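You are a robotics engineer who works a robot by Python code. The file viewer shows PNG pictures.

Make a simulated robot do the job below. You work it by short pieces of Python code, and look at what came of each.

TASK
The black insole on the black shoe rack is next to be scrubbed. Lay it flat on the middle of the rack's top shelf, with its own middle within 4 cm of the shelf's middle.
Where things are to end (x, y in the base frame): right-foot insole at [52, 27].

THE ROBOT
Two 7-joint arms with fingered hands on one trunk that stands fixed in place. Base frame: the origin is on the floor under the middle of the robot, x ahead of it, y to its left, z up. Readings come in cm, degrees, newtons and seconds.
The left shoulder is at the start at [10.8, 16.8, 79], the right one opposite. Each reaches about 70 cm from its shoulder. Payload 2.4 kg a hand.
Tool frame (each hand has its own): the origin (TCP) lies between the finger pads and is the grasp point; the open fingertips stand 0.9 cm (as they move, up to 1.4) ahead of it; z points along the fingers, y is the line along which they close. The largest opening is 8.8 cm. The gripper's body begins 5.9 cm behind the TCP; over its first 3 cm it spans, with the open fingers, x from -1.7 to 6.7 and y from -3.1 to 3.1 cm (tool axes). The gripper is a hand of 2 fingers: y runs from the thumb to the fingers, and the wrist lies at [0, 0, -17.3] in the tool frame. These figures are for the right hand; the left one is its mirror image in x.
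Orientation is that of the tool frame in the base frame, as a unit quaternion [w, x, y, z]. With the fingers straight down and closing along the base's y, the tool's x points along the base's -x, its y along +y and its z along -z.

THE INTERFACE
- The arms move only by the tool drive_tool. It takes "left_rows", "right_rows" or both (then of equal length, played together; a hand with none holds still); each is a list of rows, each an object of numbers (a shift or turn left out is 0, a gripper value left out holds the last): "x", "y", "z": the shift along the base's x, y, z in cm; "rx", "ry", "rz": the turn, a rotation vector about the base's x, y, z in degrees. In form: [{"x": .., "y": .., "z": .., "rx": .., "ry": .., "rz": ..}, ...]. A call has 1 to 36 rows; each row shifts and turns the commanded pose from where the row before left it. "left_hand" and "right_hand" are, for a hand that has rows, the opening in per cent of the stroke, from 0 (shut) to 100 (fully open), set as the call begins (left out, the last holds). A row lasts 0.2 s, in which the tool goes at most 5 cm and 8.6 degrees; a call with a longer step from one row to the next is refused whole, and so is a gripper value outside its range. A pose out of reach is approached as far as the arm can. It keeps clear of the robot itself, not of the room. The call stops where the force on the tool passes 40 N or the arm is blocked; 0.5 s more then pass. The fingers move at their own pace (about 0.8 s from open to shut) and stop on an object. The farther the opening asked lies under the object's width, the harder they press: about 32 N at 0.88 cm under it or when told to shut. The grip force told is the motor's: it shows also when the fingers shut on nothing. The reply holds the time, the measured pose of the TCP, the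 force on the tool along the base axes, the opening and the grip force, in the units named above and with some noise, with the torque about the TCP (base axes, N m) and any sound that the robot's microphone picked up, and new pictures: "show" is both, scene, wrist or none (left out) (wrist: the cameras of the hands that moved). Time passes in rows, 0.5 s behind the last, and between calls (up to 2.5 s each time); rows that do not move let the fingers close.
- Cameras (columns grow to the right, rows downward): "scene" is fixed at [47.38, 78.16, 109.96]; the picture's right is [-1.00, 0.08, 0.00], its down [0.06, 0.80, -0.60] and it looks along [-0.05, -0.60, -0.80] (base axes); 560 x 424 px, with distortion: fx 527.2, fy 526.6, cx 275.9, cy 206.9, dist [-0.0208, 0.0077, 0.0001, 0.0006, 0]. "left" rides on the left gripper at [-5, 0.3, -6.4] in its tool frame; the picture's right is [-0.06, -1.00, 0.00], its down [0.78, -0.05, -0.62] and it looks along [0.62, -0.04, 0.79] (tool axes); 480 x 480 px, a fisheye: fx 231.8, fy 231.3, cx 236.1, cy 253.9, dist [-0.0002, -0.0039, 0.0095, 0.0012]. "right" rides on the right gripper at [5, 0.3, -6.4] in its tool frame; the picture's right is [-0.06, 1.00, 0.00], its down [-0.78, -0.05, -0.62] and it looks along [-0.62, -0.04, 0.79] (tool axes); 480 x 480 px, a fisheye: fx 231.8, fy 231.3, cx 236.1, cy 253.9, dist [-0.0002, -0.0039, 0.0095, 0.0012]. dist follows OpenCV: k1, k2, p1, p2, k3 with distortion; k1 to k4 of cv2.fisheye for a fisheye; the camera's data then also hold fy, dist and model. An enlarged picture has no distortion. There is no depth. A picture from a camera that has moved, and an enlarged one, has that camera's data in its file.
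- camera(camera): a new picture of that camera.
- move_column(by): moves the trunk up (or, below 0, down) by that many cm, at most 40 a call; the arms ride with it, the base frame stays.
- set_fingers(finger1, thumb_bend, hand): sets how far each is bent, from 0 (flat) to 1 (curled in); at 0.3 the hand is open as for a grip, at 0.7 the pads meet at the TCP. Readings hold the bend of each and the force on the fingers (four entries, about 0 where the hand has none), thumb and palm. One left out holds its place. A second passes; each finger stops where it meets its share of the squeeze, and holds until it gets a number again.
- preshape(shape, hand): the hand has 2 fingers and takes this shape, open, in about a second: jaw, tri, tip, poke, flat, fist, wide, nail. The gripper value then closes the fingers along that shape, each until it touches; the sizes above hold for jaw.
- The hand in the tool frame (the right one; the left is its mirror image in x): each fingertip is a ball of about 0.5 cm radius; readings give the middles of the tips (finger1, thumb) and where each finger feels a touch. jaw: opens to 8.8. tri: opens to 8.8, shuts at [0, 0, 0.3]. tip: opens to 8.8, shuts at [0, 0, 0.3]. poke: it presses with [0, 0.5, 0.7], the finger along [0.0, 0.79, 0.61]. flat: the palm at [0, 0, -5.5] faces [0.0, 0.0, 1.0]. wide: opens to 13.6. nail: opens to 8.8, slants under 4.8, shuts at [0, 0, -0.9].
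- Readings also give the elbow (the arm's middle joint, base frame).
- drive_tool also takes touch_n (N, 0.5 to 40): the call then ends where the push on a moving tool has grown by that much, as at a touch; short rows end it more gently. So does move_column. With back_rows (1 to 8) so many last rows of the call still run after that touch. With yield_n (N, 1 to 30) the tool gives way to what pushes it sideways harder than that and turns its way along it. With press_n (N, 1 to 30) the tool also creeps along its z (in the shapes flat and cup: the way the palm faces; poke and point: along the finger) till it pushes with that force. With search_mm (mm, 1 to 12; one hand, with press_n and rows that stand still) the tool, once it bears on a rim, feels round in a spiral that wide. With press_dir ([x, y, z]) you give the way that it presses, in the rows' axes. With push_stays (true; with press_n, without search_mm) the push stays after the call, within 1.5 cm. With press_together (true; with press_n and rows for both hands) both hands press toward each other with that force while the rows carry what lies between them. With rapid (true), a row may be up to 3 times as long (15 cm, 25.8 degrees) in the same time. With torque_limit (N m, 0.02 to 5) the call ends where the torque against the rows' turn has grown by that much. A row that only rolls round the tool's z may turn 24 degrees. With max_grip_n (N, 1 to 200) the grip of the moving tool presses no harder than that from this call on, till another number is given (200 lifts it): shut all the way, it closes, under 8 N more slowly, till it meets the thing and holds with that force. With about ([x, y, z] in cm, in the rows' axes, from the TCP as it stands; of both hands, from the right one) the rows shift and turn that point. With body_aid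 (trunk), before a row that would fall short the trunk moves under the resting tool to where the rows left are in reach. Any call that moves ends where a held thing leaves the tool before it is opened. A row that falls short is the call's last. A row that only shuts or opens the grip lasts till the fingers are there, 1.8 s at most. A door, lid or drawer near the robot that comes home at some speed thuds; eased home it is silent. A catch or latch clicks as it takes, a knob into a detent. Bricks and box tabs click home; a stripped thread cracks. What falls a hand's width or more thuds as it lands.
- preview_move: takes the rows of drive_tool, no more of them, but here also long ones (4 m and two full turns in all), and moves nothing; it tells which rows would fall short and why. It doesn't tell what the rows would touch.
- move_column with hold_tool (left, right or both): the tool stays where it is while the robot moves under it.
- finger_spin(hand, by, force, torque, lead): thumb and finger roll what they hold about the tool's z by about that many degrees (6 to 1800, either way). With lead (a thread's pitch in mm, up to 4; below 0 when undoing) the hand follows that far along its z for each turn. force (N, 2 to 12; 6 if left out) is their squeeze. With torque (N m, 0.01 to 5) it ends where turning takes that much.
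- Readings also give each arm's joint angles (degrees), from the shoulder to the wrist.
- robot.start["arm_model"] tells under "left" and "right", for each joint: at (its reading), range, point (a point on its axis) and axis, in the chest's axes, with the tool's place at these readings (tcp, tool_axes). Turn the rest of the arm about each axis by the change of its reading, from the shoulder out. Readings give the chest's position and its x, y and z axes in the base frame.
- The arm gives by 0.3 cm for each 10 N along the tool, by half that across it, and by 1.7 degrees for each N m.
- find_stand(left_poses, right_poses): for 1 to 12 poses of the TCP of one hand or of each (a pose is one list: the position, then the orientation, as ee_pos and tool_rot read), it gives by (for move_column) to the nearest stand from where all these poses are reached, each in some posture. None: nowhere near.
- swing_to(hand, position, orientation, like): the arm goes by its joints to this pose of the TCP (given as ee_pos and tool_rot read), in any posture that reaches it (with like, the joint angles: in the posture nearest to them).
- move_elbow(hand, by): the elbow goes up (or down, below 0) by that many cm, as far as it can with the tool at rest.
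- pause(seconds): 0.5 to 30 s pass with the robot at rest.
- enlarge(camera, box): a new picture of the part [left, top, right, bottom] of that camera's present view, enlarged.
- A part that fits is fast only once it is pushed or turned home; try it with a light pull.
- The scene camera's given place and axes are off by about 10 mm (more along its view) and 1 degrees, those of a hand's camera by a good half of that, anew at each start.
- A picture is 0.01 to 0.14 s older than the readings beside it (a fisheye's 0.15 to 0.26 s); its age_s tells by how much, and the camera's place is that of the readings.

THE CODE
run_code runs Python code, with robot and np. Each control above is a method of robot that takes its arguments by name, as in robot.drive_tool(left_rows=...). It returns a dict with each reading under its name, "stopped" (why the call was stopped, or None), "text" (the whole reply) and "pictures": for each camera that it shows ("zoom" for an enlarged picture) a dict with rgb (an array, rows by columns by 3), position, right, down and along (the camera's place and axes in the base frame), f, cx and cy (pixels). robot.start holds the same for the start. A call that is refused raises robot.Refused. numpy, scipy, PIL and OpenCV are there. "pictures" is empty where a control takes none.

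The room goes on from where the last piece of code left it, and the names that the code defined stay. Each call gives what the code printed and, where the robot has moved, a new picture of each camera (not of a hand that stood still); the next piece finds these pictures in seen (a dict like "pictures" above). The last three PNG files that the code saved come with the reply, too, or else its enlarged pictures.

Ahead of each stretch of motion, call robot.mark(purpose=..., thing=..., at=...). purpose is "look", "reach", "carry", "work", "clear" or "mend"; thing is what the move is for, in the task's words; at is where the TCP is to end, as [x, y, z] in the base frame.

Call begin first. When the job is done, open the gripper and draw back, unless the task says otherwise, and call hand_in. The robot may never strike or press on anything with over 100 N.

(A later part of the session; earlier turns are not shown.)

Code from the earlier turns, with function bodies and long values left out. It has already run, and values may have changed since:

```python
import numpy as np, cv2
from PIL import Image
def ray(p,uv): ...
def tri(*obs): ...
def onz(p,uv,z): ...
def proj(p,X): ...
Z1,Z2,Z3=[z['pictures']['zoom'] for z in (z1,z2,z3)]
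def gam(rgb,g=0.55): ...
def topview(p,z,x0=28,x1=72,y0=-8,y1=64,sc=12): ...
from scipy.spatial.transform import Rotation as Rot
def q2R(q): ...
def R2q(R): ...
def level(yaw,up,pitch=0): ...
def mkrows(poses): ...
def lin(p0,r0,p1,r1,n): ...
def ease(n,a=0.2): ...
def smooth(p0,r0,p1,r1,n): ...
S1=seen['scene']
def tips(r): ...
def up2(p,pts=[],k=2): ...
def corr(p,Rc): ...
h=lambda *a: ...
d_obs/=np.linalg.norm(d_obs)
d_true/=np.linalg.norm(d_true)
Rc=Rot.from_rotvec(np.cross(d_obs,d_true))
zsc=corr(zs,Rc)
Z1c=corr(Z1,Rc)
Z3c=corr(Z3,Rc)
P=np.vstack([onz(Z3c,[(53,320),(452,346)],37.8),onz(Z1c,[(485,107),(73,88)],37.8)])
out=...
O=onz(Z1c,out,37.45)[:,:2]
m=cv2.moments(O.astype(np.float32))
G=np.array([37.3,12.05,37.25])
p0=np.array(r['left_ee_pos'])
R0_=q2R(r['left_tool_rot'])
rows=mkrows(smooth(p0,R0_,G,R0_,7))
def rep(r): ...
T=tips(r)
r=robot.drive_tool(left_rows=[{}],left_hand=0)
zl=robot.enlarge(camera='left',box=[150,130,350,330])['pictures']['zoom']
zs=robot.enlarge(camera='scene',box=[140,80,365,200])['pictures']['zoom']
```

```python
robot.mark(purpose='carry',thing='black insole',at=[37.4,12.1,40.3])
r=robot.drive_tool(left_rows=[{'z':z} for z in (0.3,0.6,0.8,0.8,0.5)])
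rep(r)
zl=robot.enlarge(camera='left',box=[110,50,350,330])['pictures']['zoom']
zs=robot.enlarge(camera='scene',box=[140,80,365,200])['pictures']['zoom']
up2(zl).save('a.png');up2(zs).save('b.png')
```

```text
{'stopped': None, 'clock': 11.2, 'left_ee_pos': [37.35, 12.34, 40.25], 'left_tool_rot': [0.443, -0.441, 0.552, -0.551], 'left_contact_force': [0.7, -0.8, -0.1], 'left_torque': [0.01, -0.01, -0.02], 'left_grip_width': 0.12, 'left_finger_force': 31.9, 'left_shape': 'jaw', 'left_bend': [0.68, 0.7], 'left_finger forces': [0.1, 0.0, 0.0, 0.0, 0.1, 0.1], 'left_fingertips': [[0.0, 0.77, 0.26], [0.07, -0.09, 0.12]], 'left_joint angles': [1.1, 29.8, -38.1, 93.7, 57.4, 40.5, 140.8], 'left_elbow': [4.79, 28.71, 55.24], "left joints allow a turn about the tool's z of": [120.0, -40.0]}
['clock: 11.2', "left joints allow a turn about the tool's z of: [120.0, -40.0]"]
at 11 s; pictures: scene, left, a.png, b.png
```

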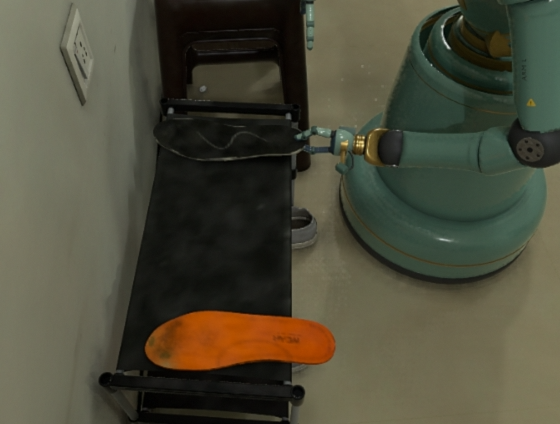

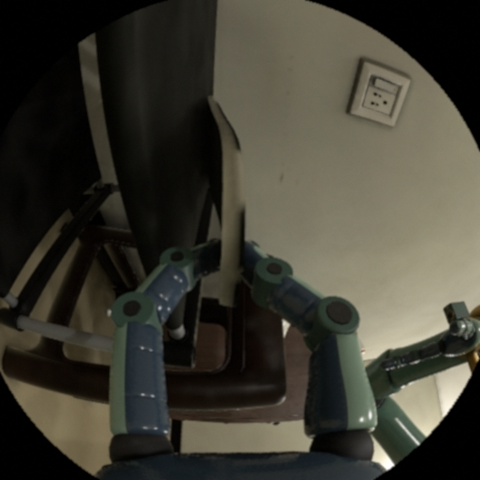

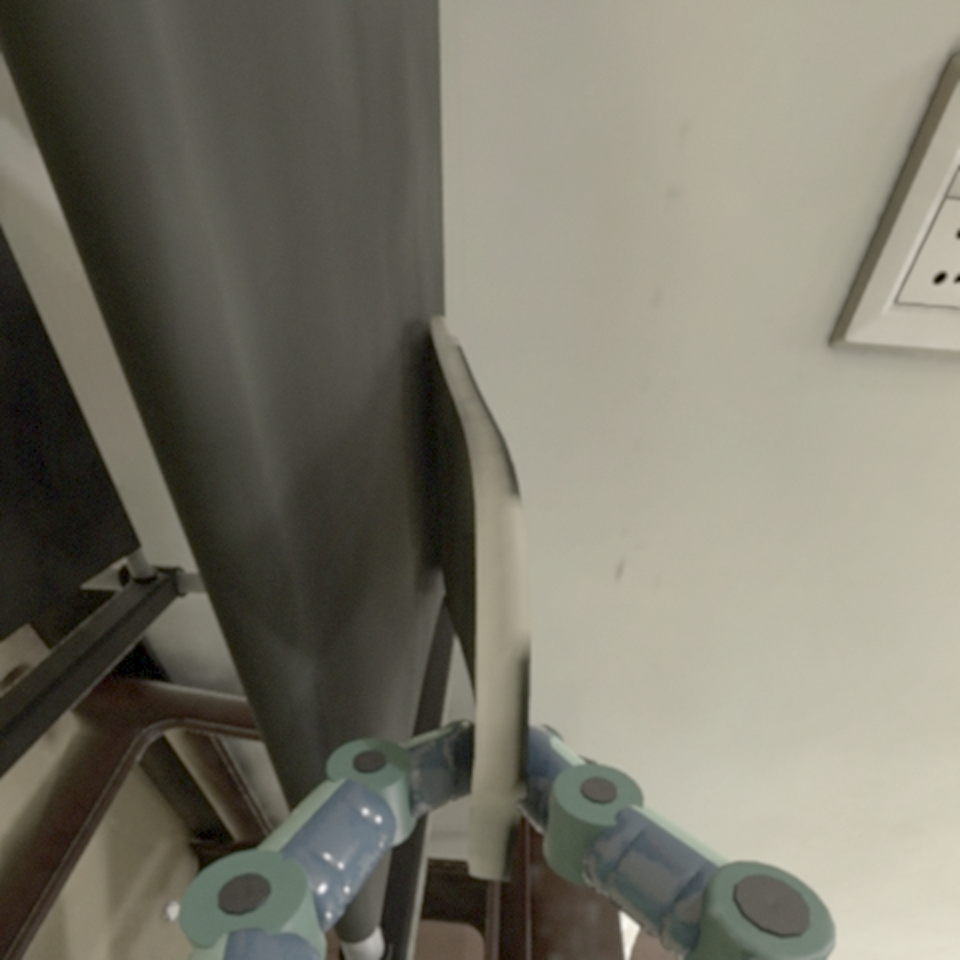

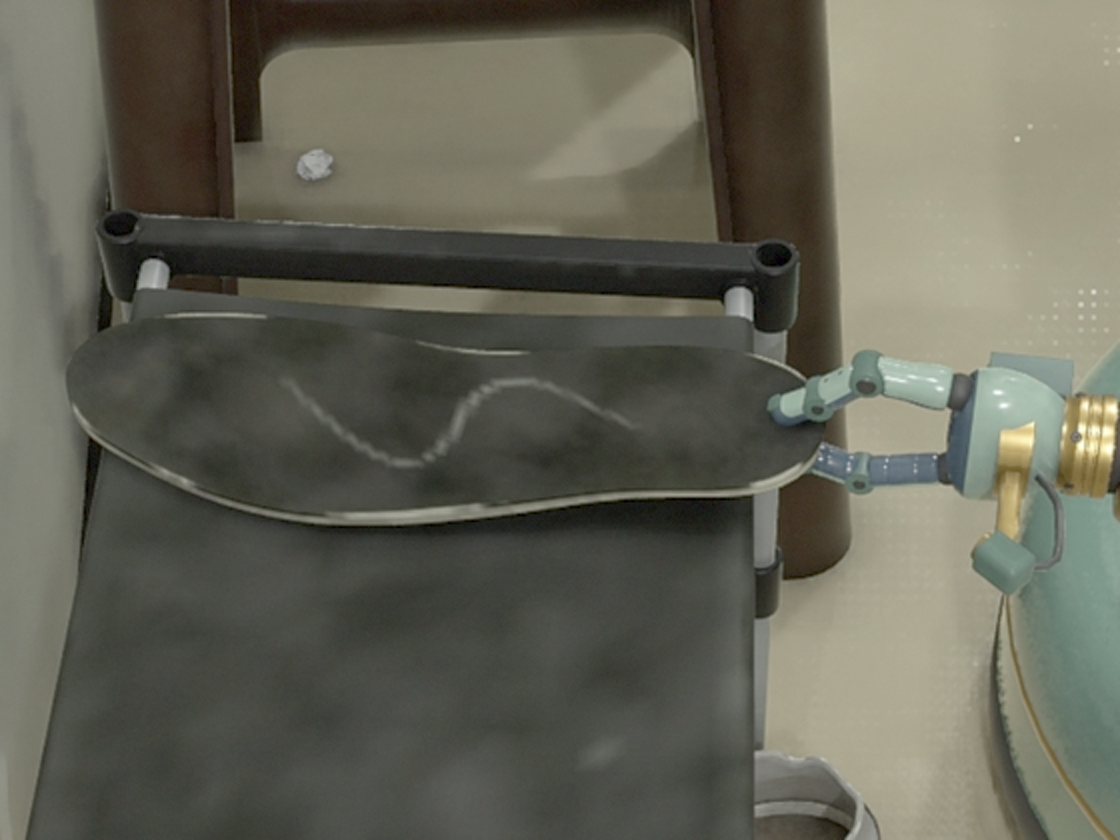

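```python
p0=np.array(r['left_ee_pos']);Rn=q2R(r['left_tool_rot'])
robot.mark(purpose='carry',thing='black insole',at=[38.7,29.6,37.3])
rows=mkrows(smooth(p0,Rn,p0+[0.6,8,0.7],Rn,10))
r=robot.drive_tool(left_rows=rows)
rep(r)
zl=robot.enlarge(camera='left',box=[110,50,350,330])['pictures']['zoom']
zs=robot.enlarge(camera='scene',box=[130,100,370,260])['pictures']['zoom']
up2(zl).save('a.png');up2(zs).save('b.png')
```

```text
{'stopped': None, 'clock': 13.4, 'left_ee_pos': [38.06, 20.19, 40.76], 'left_tool_rot': [0.443, -0.441, 0.552, -0.551], 'left_contact_force': [-0.5, 0.1, -0.2], 'left_torque': [0.0, -0.04, 0.01], 'left_grip_width': 0.12, 'left_finger_force': 31.7, 'left_shape': 'jaw', 'left_bend': [0.68, 0.7], 'left_finger forces': [0.0, 0.0, 0.1, 0.0, 0.1, 0.0], 'left_fingertips': [[0.0, 0.77, 0.26], [0.07, -0.09, 0.12]], 'left_joint angles': [0.5, 42.1, -35.7, 92.8, 58.1, 43.8, 152.9], 'left_elbow': [5.33, 33.62, 58.24], "left joints allow a turn about the tool's z of": [240.0, -20.0]}
['clock: 13.4', "left joints allow a turn about the tool's z of: [240.0, -20.0]"]
at 13 s; pictures: scene, left, a.png, b.png
```

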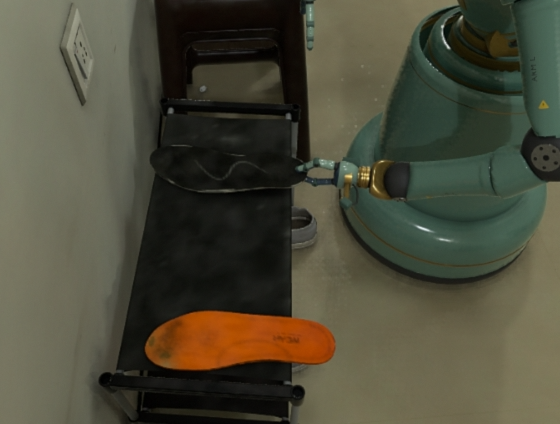

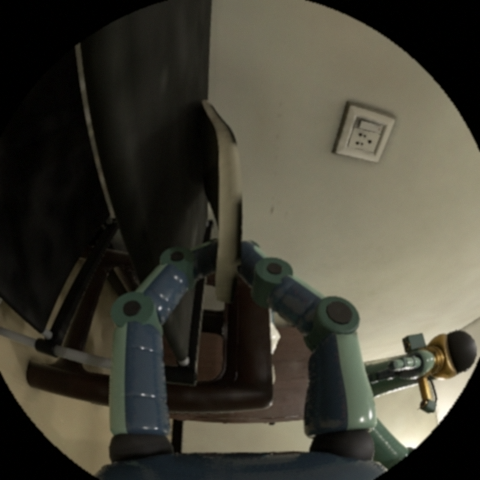

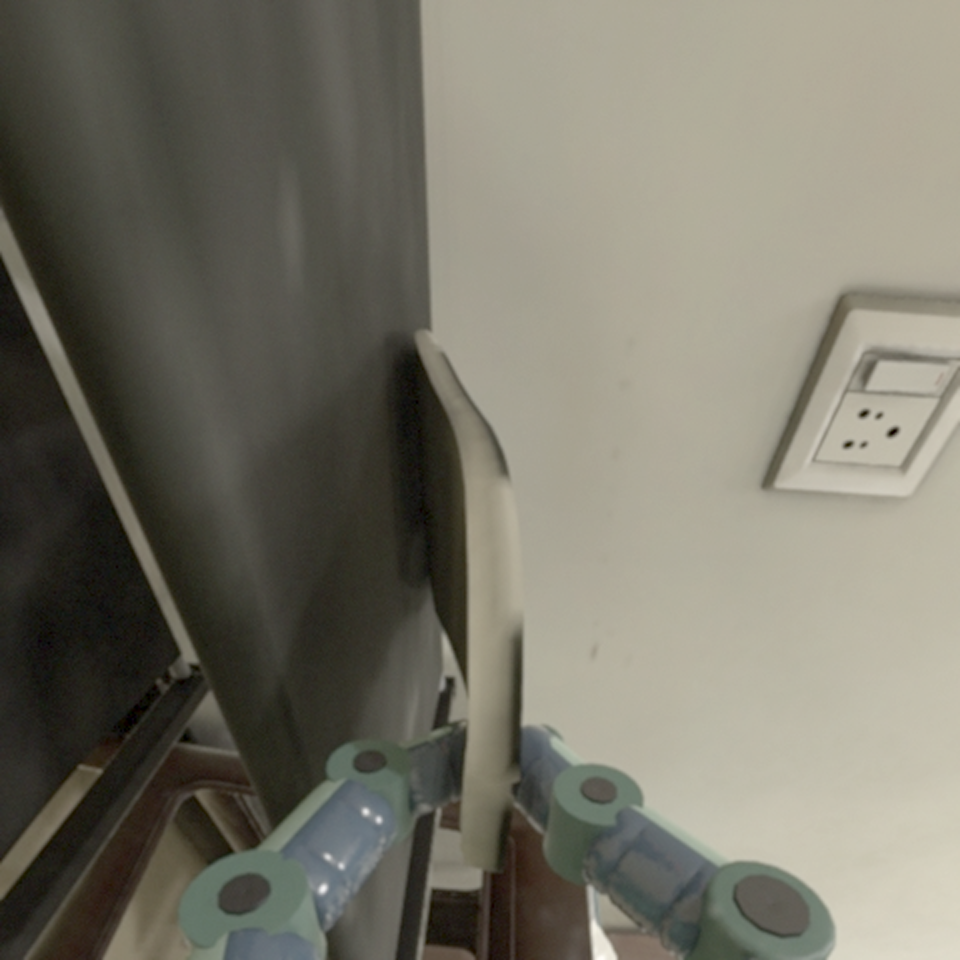

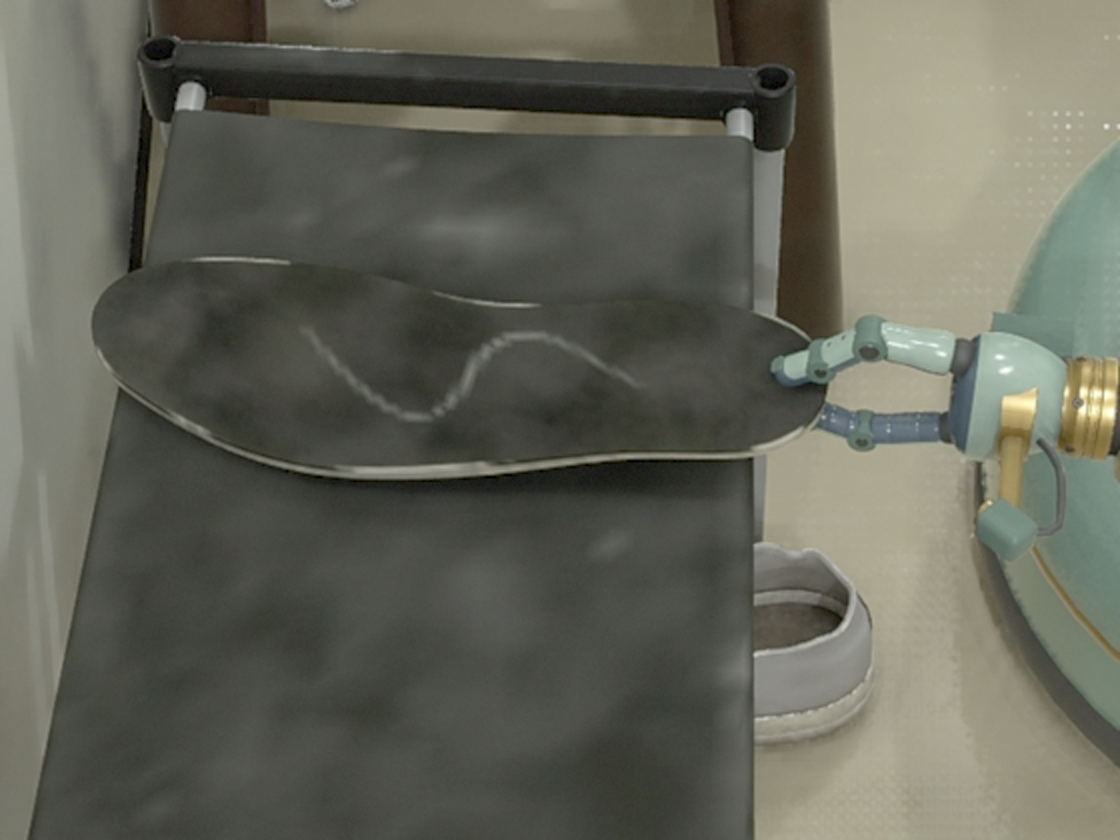

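```python
zsc=corr(zs,Rc)
print('toe now',onz(zsc,h((92,325)),37.3),'toe start',onz(Z1c,[(37,187)],37.3))
print('apex now',onz(zsc,h((420,418)),38.0),'apex start',onz(Z1c,[(264,242)],37.3))
print('rail',onz(zsc,h((751,160),(752,500),(753,820)),36.5))
p0=np.array(r['left_ee_pos']);Rn=q2R(r['left_tool_rot'])
D=np.array([38.8,30.2,37.6])
n=14;e=ease(n,0.25)
# along the shelf first, sinking over the second half
def pt(t):
    a=np.clip(t/0.92,0,1);a=a if a<0.8 else 0.8+0.2*np.sin((a-0.8)/0.2*np.pi/2)
    b=np.clip((t-0.4)/0.6,0,1)**1.6
    return np.array([p0[0]+(D[0]-p0[0])*a,p0[1]+(D[1]-p0[1])*a,p0[2]+(D[2]-p0[2])*b])
poses=[(pt(t),Rn) for t in e]
print(np.array([p for p,_ in poses]).round(2))
rows=mkrows(poses)
pv=robot.preview_move(left_rows=rows);print(pv['text'])
if 'every row is in reach' in pv['text']:
    robot.mark(purpose='carry',thing='black insole',at=D.tolist())
    r=robot.drive_tool(left_rows=rows)
    rep(r)
    zl=robot.enlarge(camera='left',box=[110,50,350,330])['pictures']['zoom']
    zs=robot.enlarge(camera='scene',box=[115,150,375,310])['pictures']['zoom']
    up2(zl).save('a.png');up2(zs).save('b.png')
    Image.fromarray(topview(corr(robot.camera(camera='scene')['pictures']['scene'],Rc),37.2)).save('c.png')
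```

```text
toe now [[64.77249114 12.38900301 37.3       ]] toe start [[64.74136523  5.50361032 37.3       ]]
apex now [[51.98197004 18.68561506 38.        ]] apex start [[50.96473607 11.13106857 37.3       ]]
rail [[37.95129089  4.50157534 36.5       ]
 [39.69066448 22.40684931 36.5       ]
 [41.02643737 36.1783155  36.5       ]]
[[38.06 20.19 40.76]
 [38.08 20.47 40.76]
 [38.12 21.02 40.76]
 [38.18 21.84 40.76]
 [38.25 22.78 40.76]
 [38.32 23.73 40.76]
 [38.39 24.68 40.75]
 [38.46 25.63 40.58]
 [38.53 26.58 40.27]
 [38.6  27.53 39.86]
 [38.68 28.63 39.36]
 [38.77 29.84 38.77]
 [38.8  30.2  38.22]
 [38.8  30.2  37.81]
 [38.8  30.2  37.6 ]]
every row is in reach
left fingertips at the last pose, as now bent (base frame): [[39.0, 30.1, 37.0], [38.9, 30.1, 37.9]]
{'stopped': None, 'clock': 16.8, 'left_ee_pos': [38.48, 29.99, 37.62], 'left_tool_rot': [-0.443, 0.441, -0.552, 0.552], 'left_contact_force': [0.4, -0.6, -0.7], 'left_torque': [0.03, 0.02, -0.04], 'left_grip_width': 0.12, 'left_finger_force': 31.7, 'left_shape': 'jaw', 'left_bend': [0.68, 0.7], 'left_finger forces': [0.0, 0.0, 0.0, 0.0, 0.0, 0.0], 'left_fingertips': [[0.0, 0.77, 0.26], [0.07, -0.09, 0.12]], 'left_joint angles': [15.9, 52.0, -55.9, 70.4, 61.6, 60.7, 172.5], 'left_elbow': [10.64, 36.66, 60.47], "left joints allow a turn about the tool's z of": [360.0, 0.0]}
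['clock: 16.8', "left joints allow a turn about the tool's z of: [360.0, 0.0]"]
at 17 s; pictures: scene, left, a.png, b.png, c.png
```

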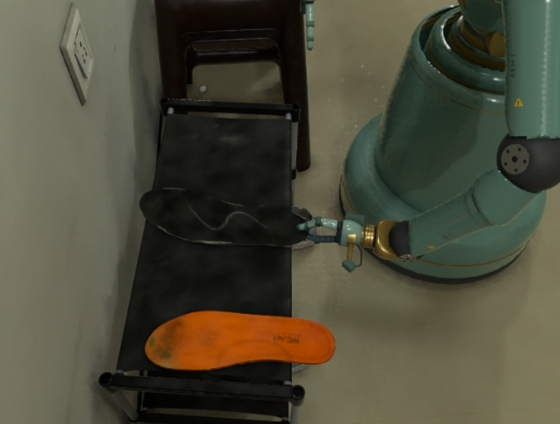

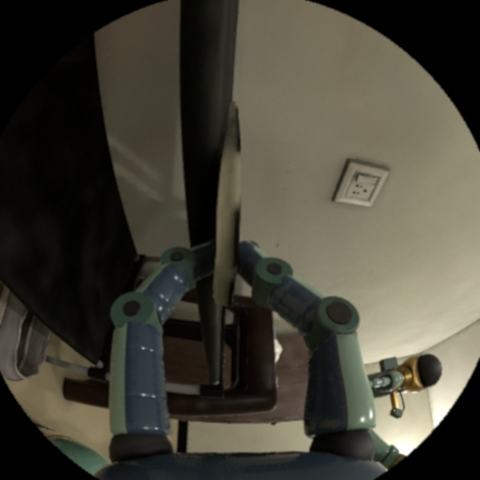

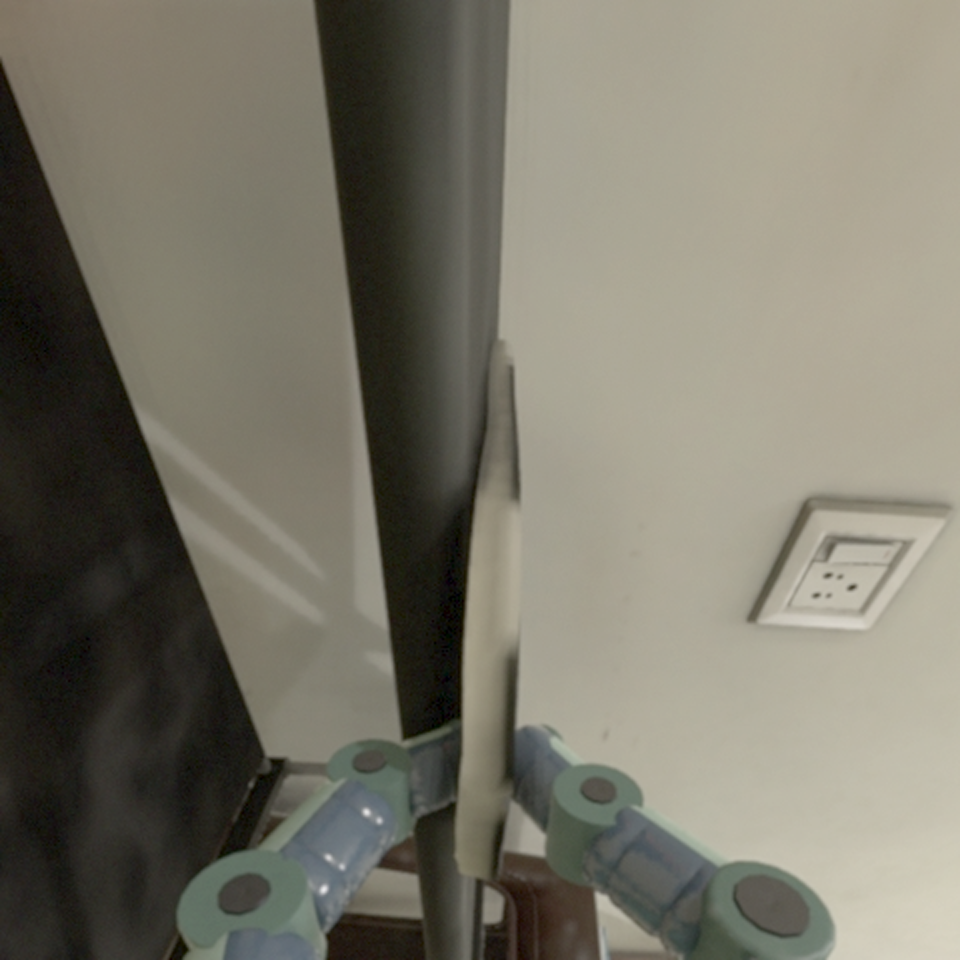

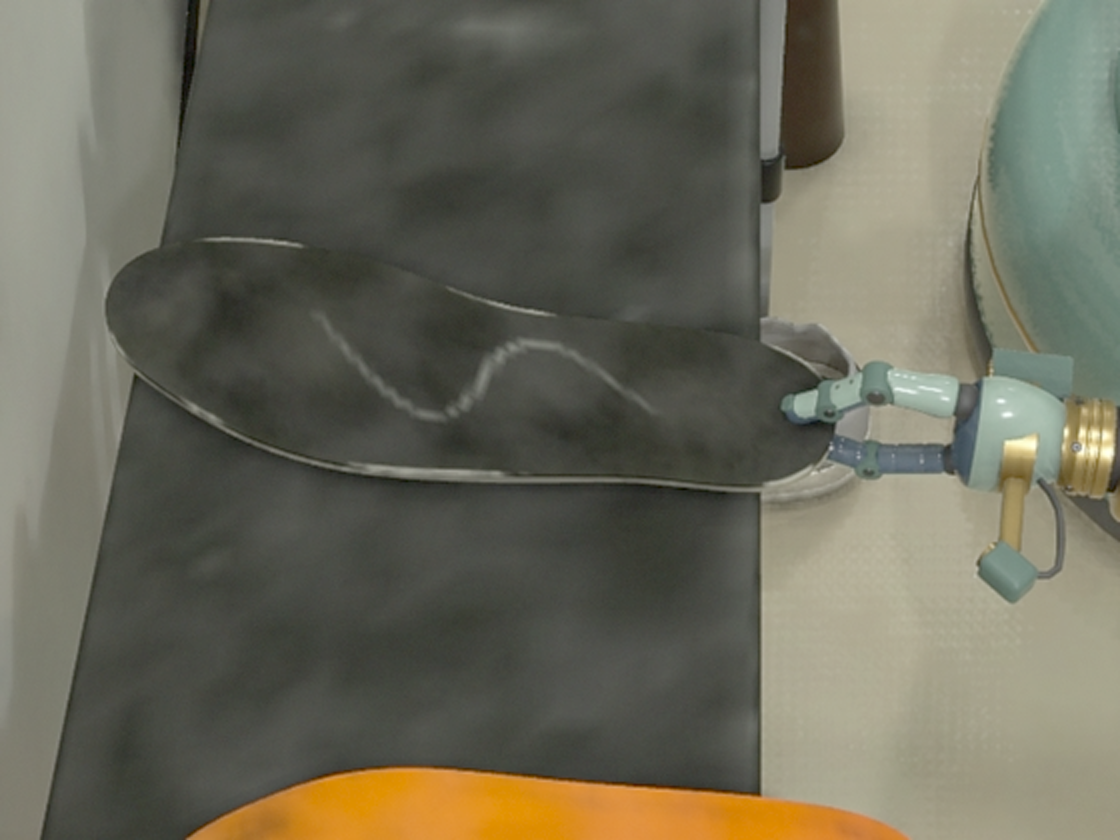

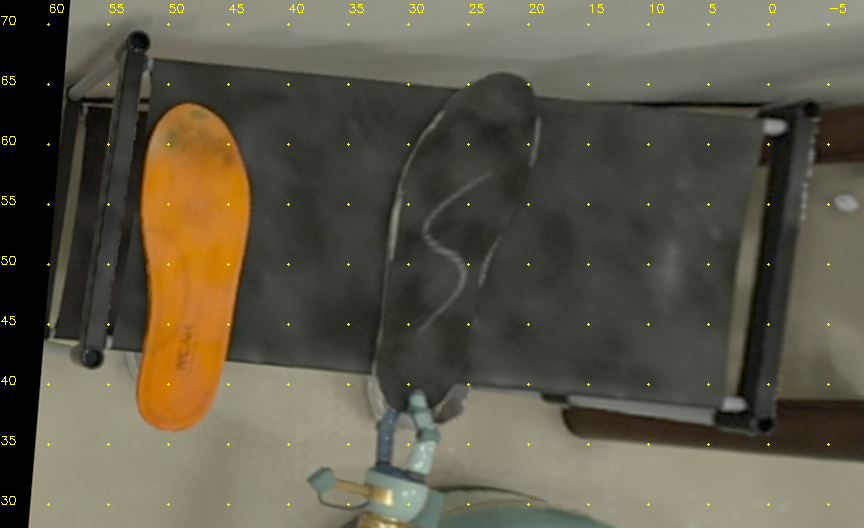

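```python
p0=np.array(r['left_ee_pos']);Rn=q2R(r['left_tool_rot'])
E=np.array([30.0,29.0,42.0])
path=[p0,p0,p0,p0]+[p0+np.array(d) for d in ([-0.4,0,0],[-1.3,0,0.1],[-2.7,-0.1,0.4],[-4.3,-0.3,1.1],[-5.9,-0.5,2.1],[-7.2,-0.75,3.2],[-8.1,-0.9,4.0])]+[E]
rows=mkrows([(p,Rn) for p in path])
pv=robot.preview_move(left_rows=rows);print(pv['text'])
if 'every row is in reach' in pv['text']:
    robot.mark(purpose='clear',thing='black insole',at=E.tolist())
    r=robot.drive_tool(left_rows=rows,left_hand=100)
    rep(r)
    zl=robot.enlarge(camera='left',box=[110,50,350,330])['pictures']['zoom']
    zs=robot.enlarge(camera='scene',box=[115,150,375,310])['pictures']['zoom']
    up2(zl).save('a.png');up2(zs).save('b.png')
    Image.fromarray(topview(corr(robot.camera(camera='scene')['pictures']['scene'],Rc),37.2)).save('c.png')
```

```text
every row is in reach
left fingertips at the last pose, as now bent (base frame): [[30.5, 29.1, 41.4], [30.4, 29.1, 42.3]]
{'stopped': None, 'clock': 20.0, 'left_ee_pos': [30.21, 29.11, 42.11], 'left_tool_rot': [0.443, -0.441, 0.552, -0.551], 'left_contact_force': [-0.9, -0.4, -0.6], 'left_torque': [0.01, 0.0, -0.04], 'left_grip_width': 8.75, 'left_finger_force': 0.0, 'left_shape': 'jaw', 'left_bend': [0.3, 0.29], 'left_finger forces': [0.0, 0.1, 0.1, 0.0, 0.0, 0.0], 'left_fingertips': [[-0.05, 4.95, 0.3], [0.06, -5.03, 0.26]], 'left_joint angles': [-0.4, 64.4, -56.4, 91.8, 68.9, 71.0, 159.7], 'left_elbow': [7.39, 40.0, 65.68], "left joints allow a turn about the tool's z of": [360.0, -10.0]}
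['clock: 20.0', "left joints allow a turn about the tool's z of: [360.0, -10.0]"]
at 20 s; pictures: scene, left, a.png, b.png, c.png
```

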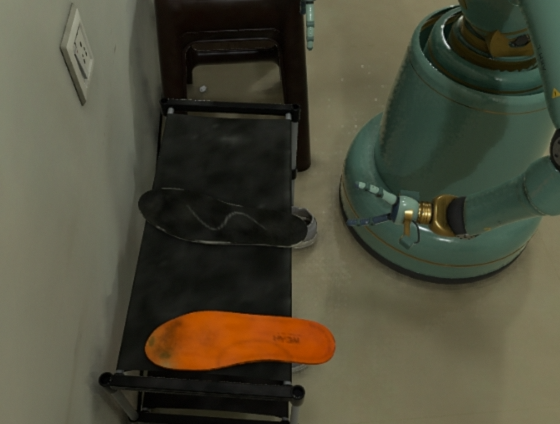

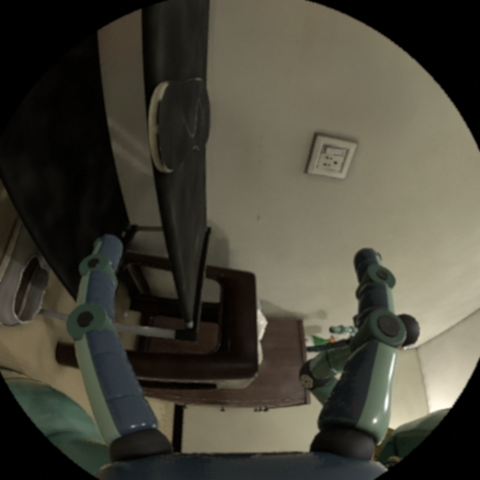

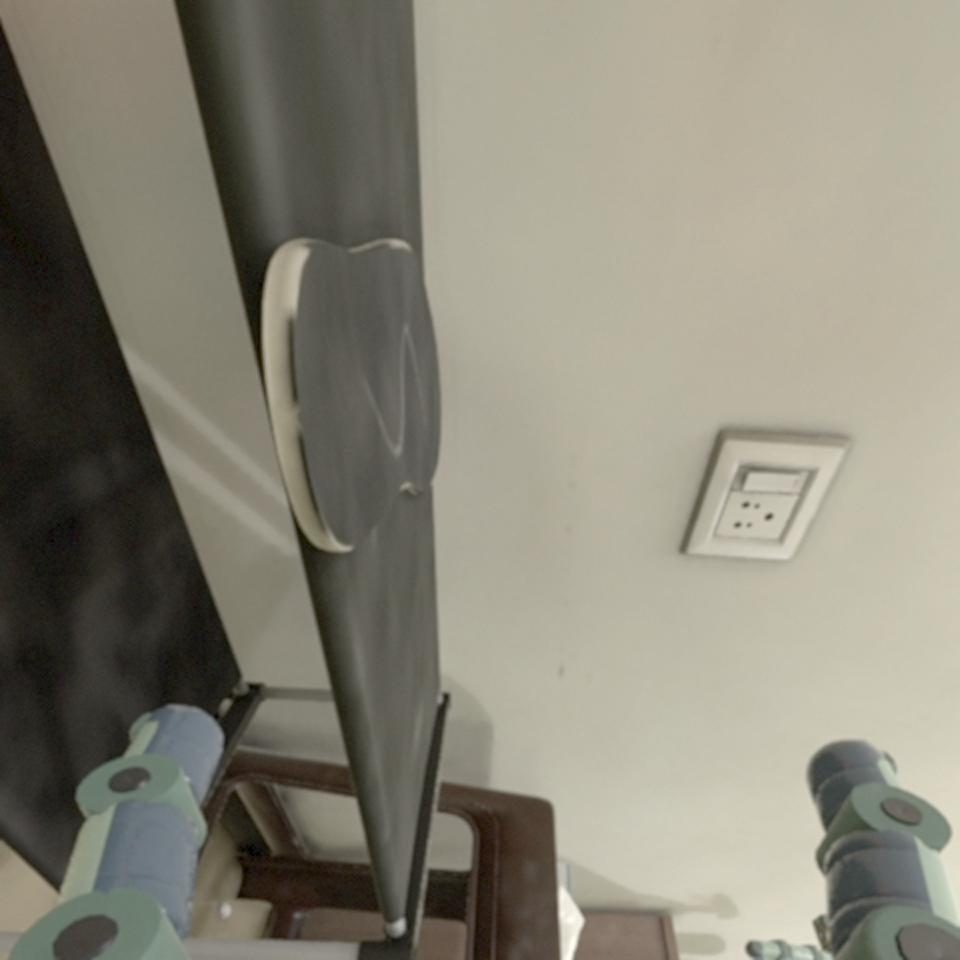

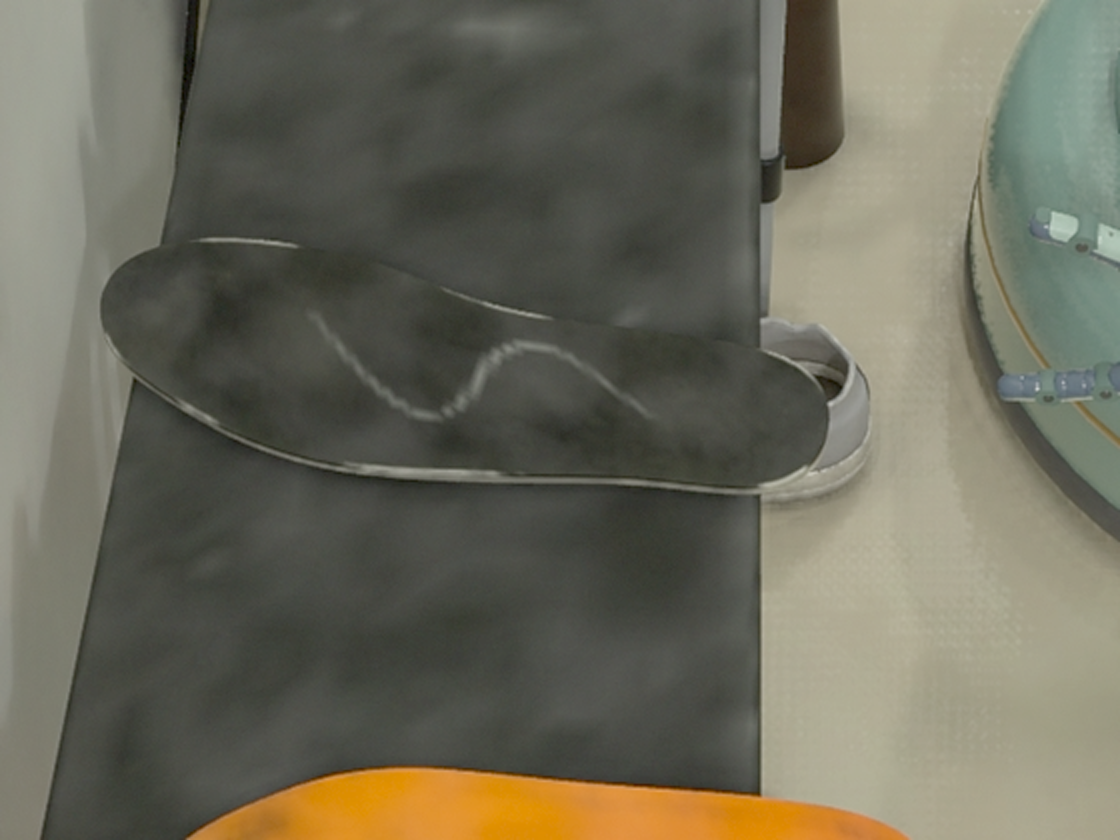

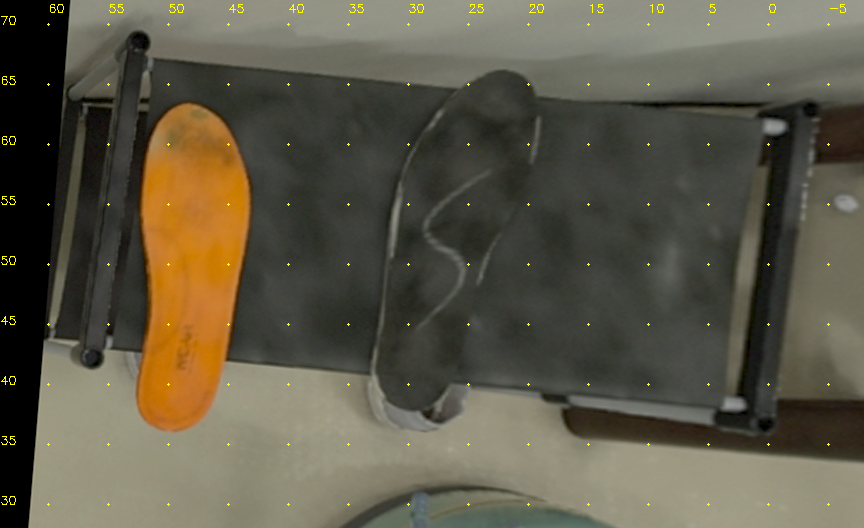

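```python
zsc=corr(zs,Rc)
O=onz(zsc,h((101,305),(120,266),(165,245),(230,239),(300,246),(380,264),(450,290),(540,317),(640,331),(740,344),(800,366),(827,415),(810,462),(760,485),(650,480),(520,473),(400,469),(320,459),(230,428),(160,388),(115,347)),37.4)[:,:2]
m=cv2.moments(O.astype(np.float32));c=np.array([m['m10'],m['m01']])/m['m00']
print('middle',c.round(1),'shelf',P.mean(0)[:2].round(1),'off',np.linalg.norm(c-P.mean(0)[:2]).round(1),np.linalg.norm(c-[52,27]).round(1))
```

```text
middle [52.7 26.6] shelf [52.5 26.9] off 0.4 0.8
at 20 s; pictures: none, as the robot has not moved
```

Request:
hand_in()

```text
Handed in.
```

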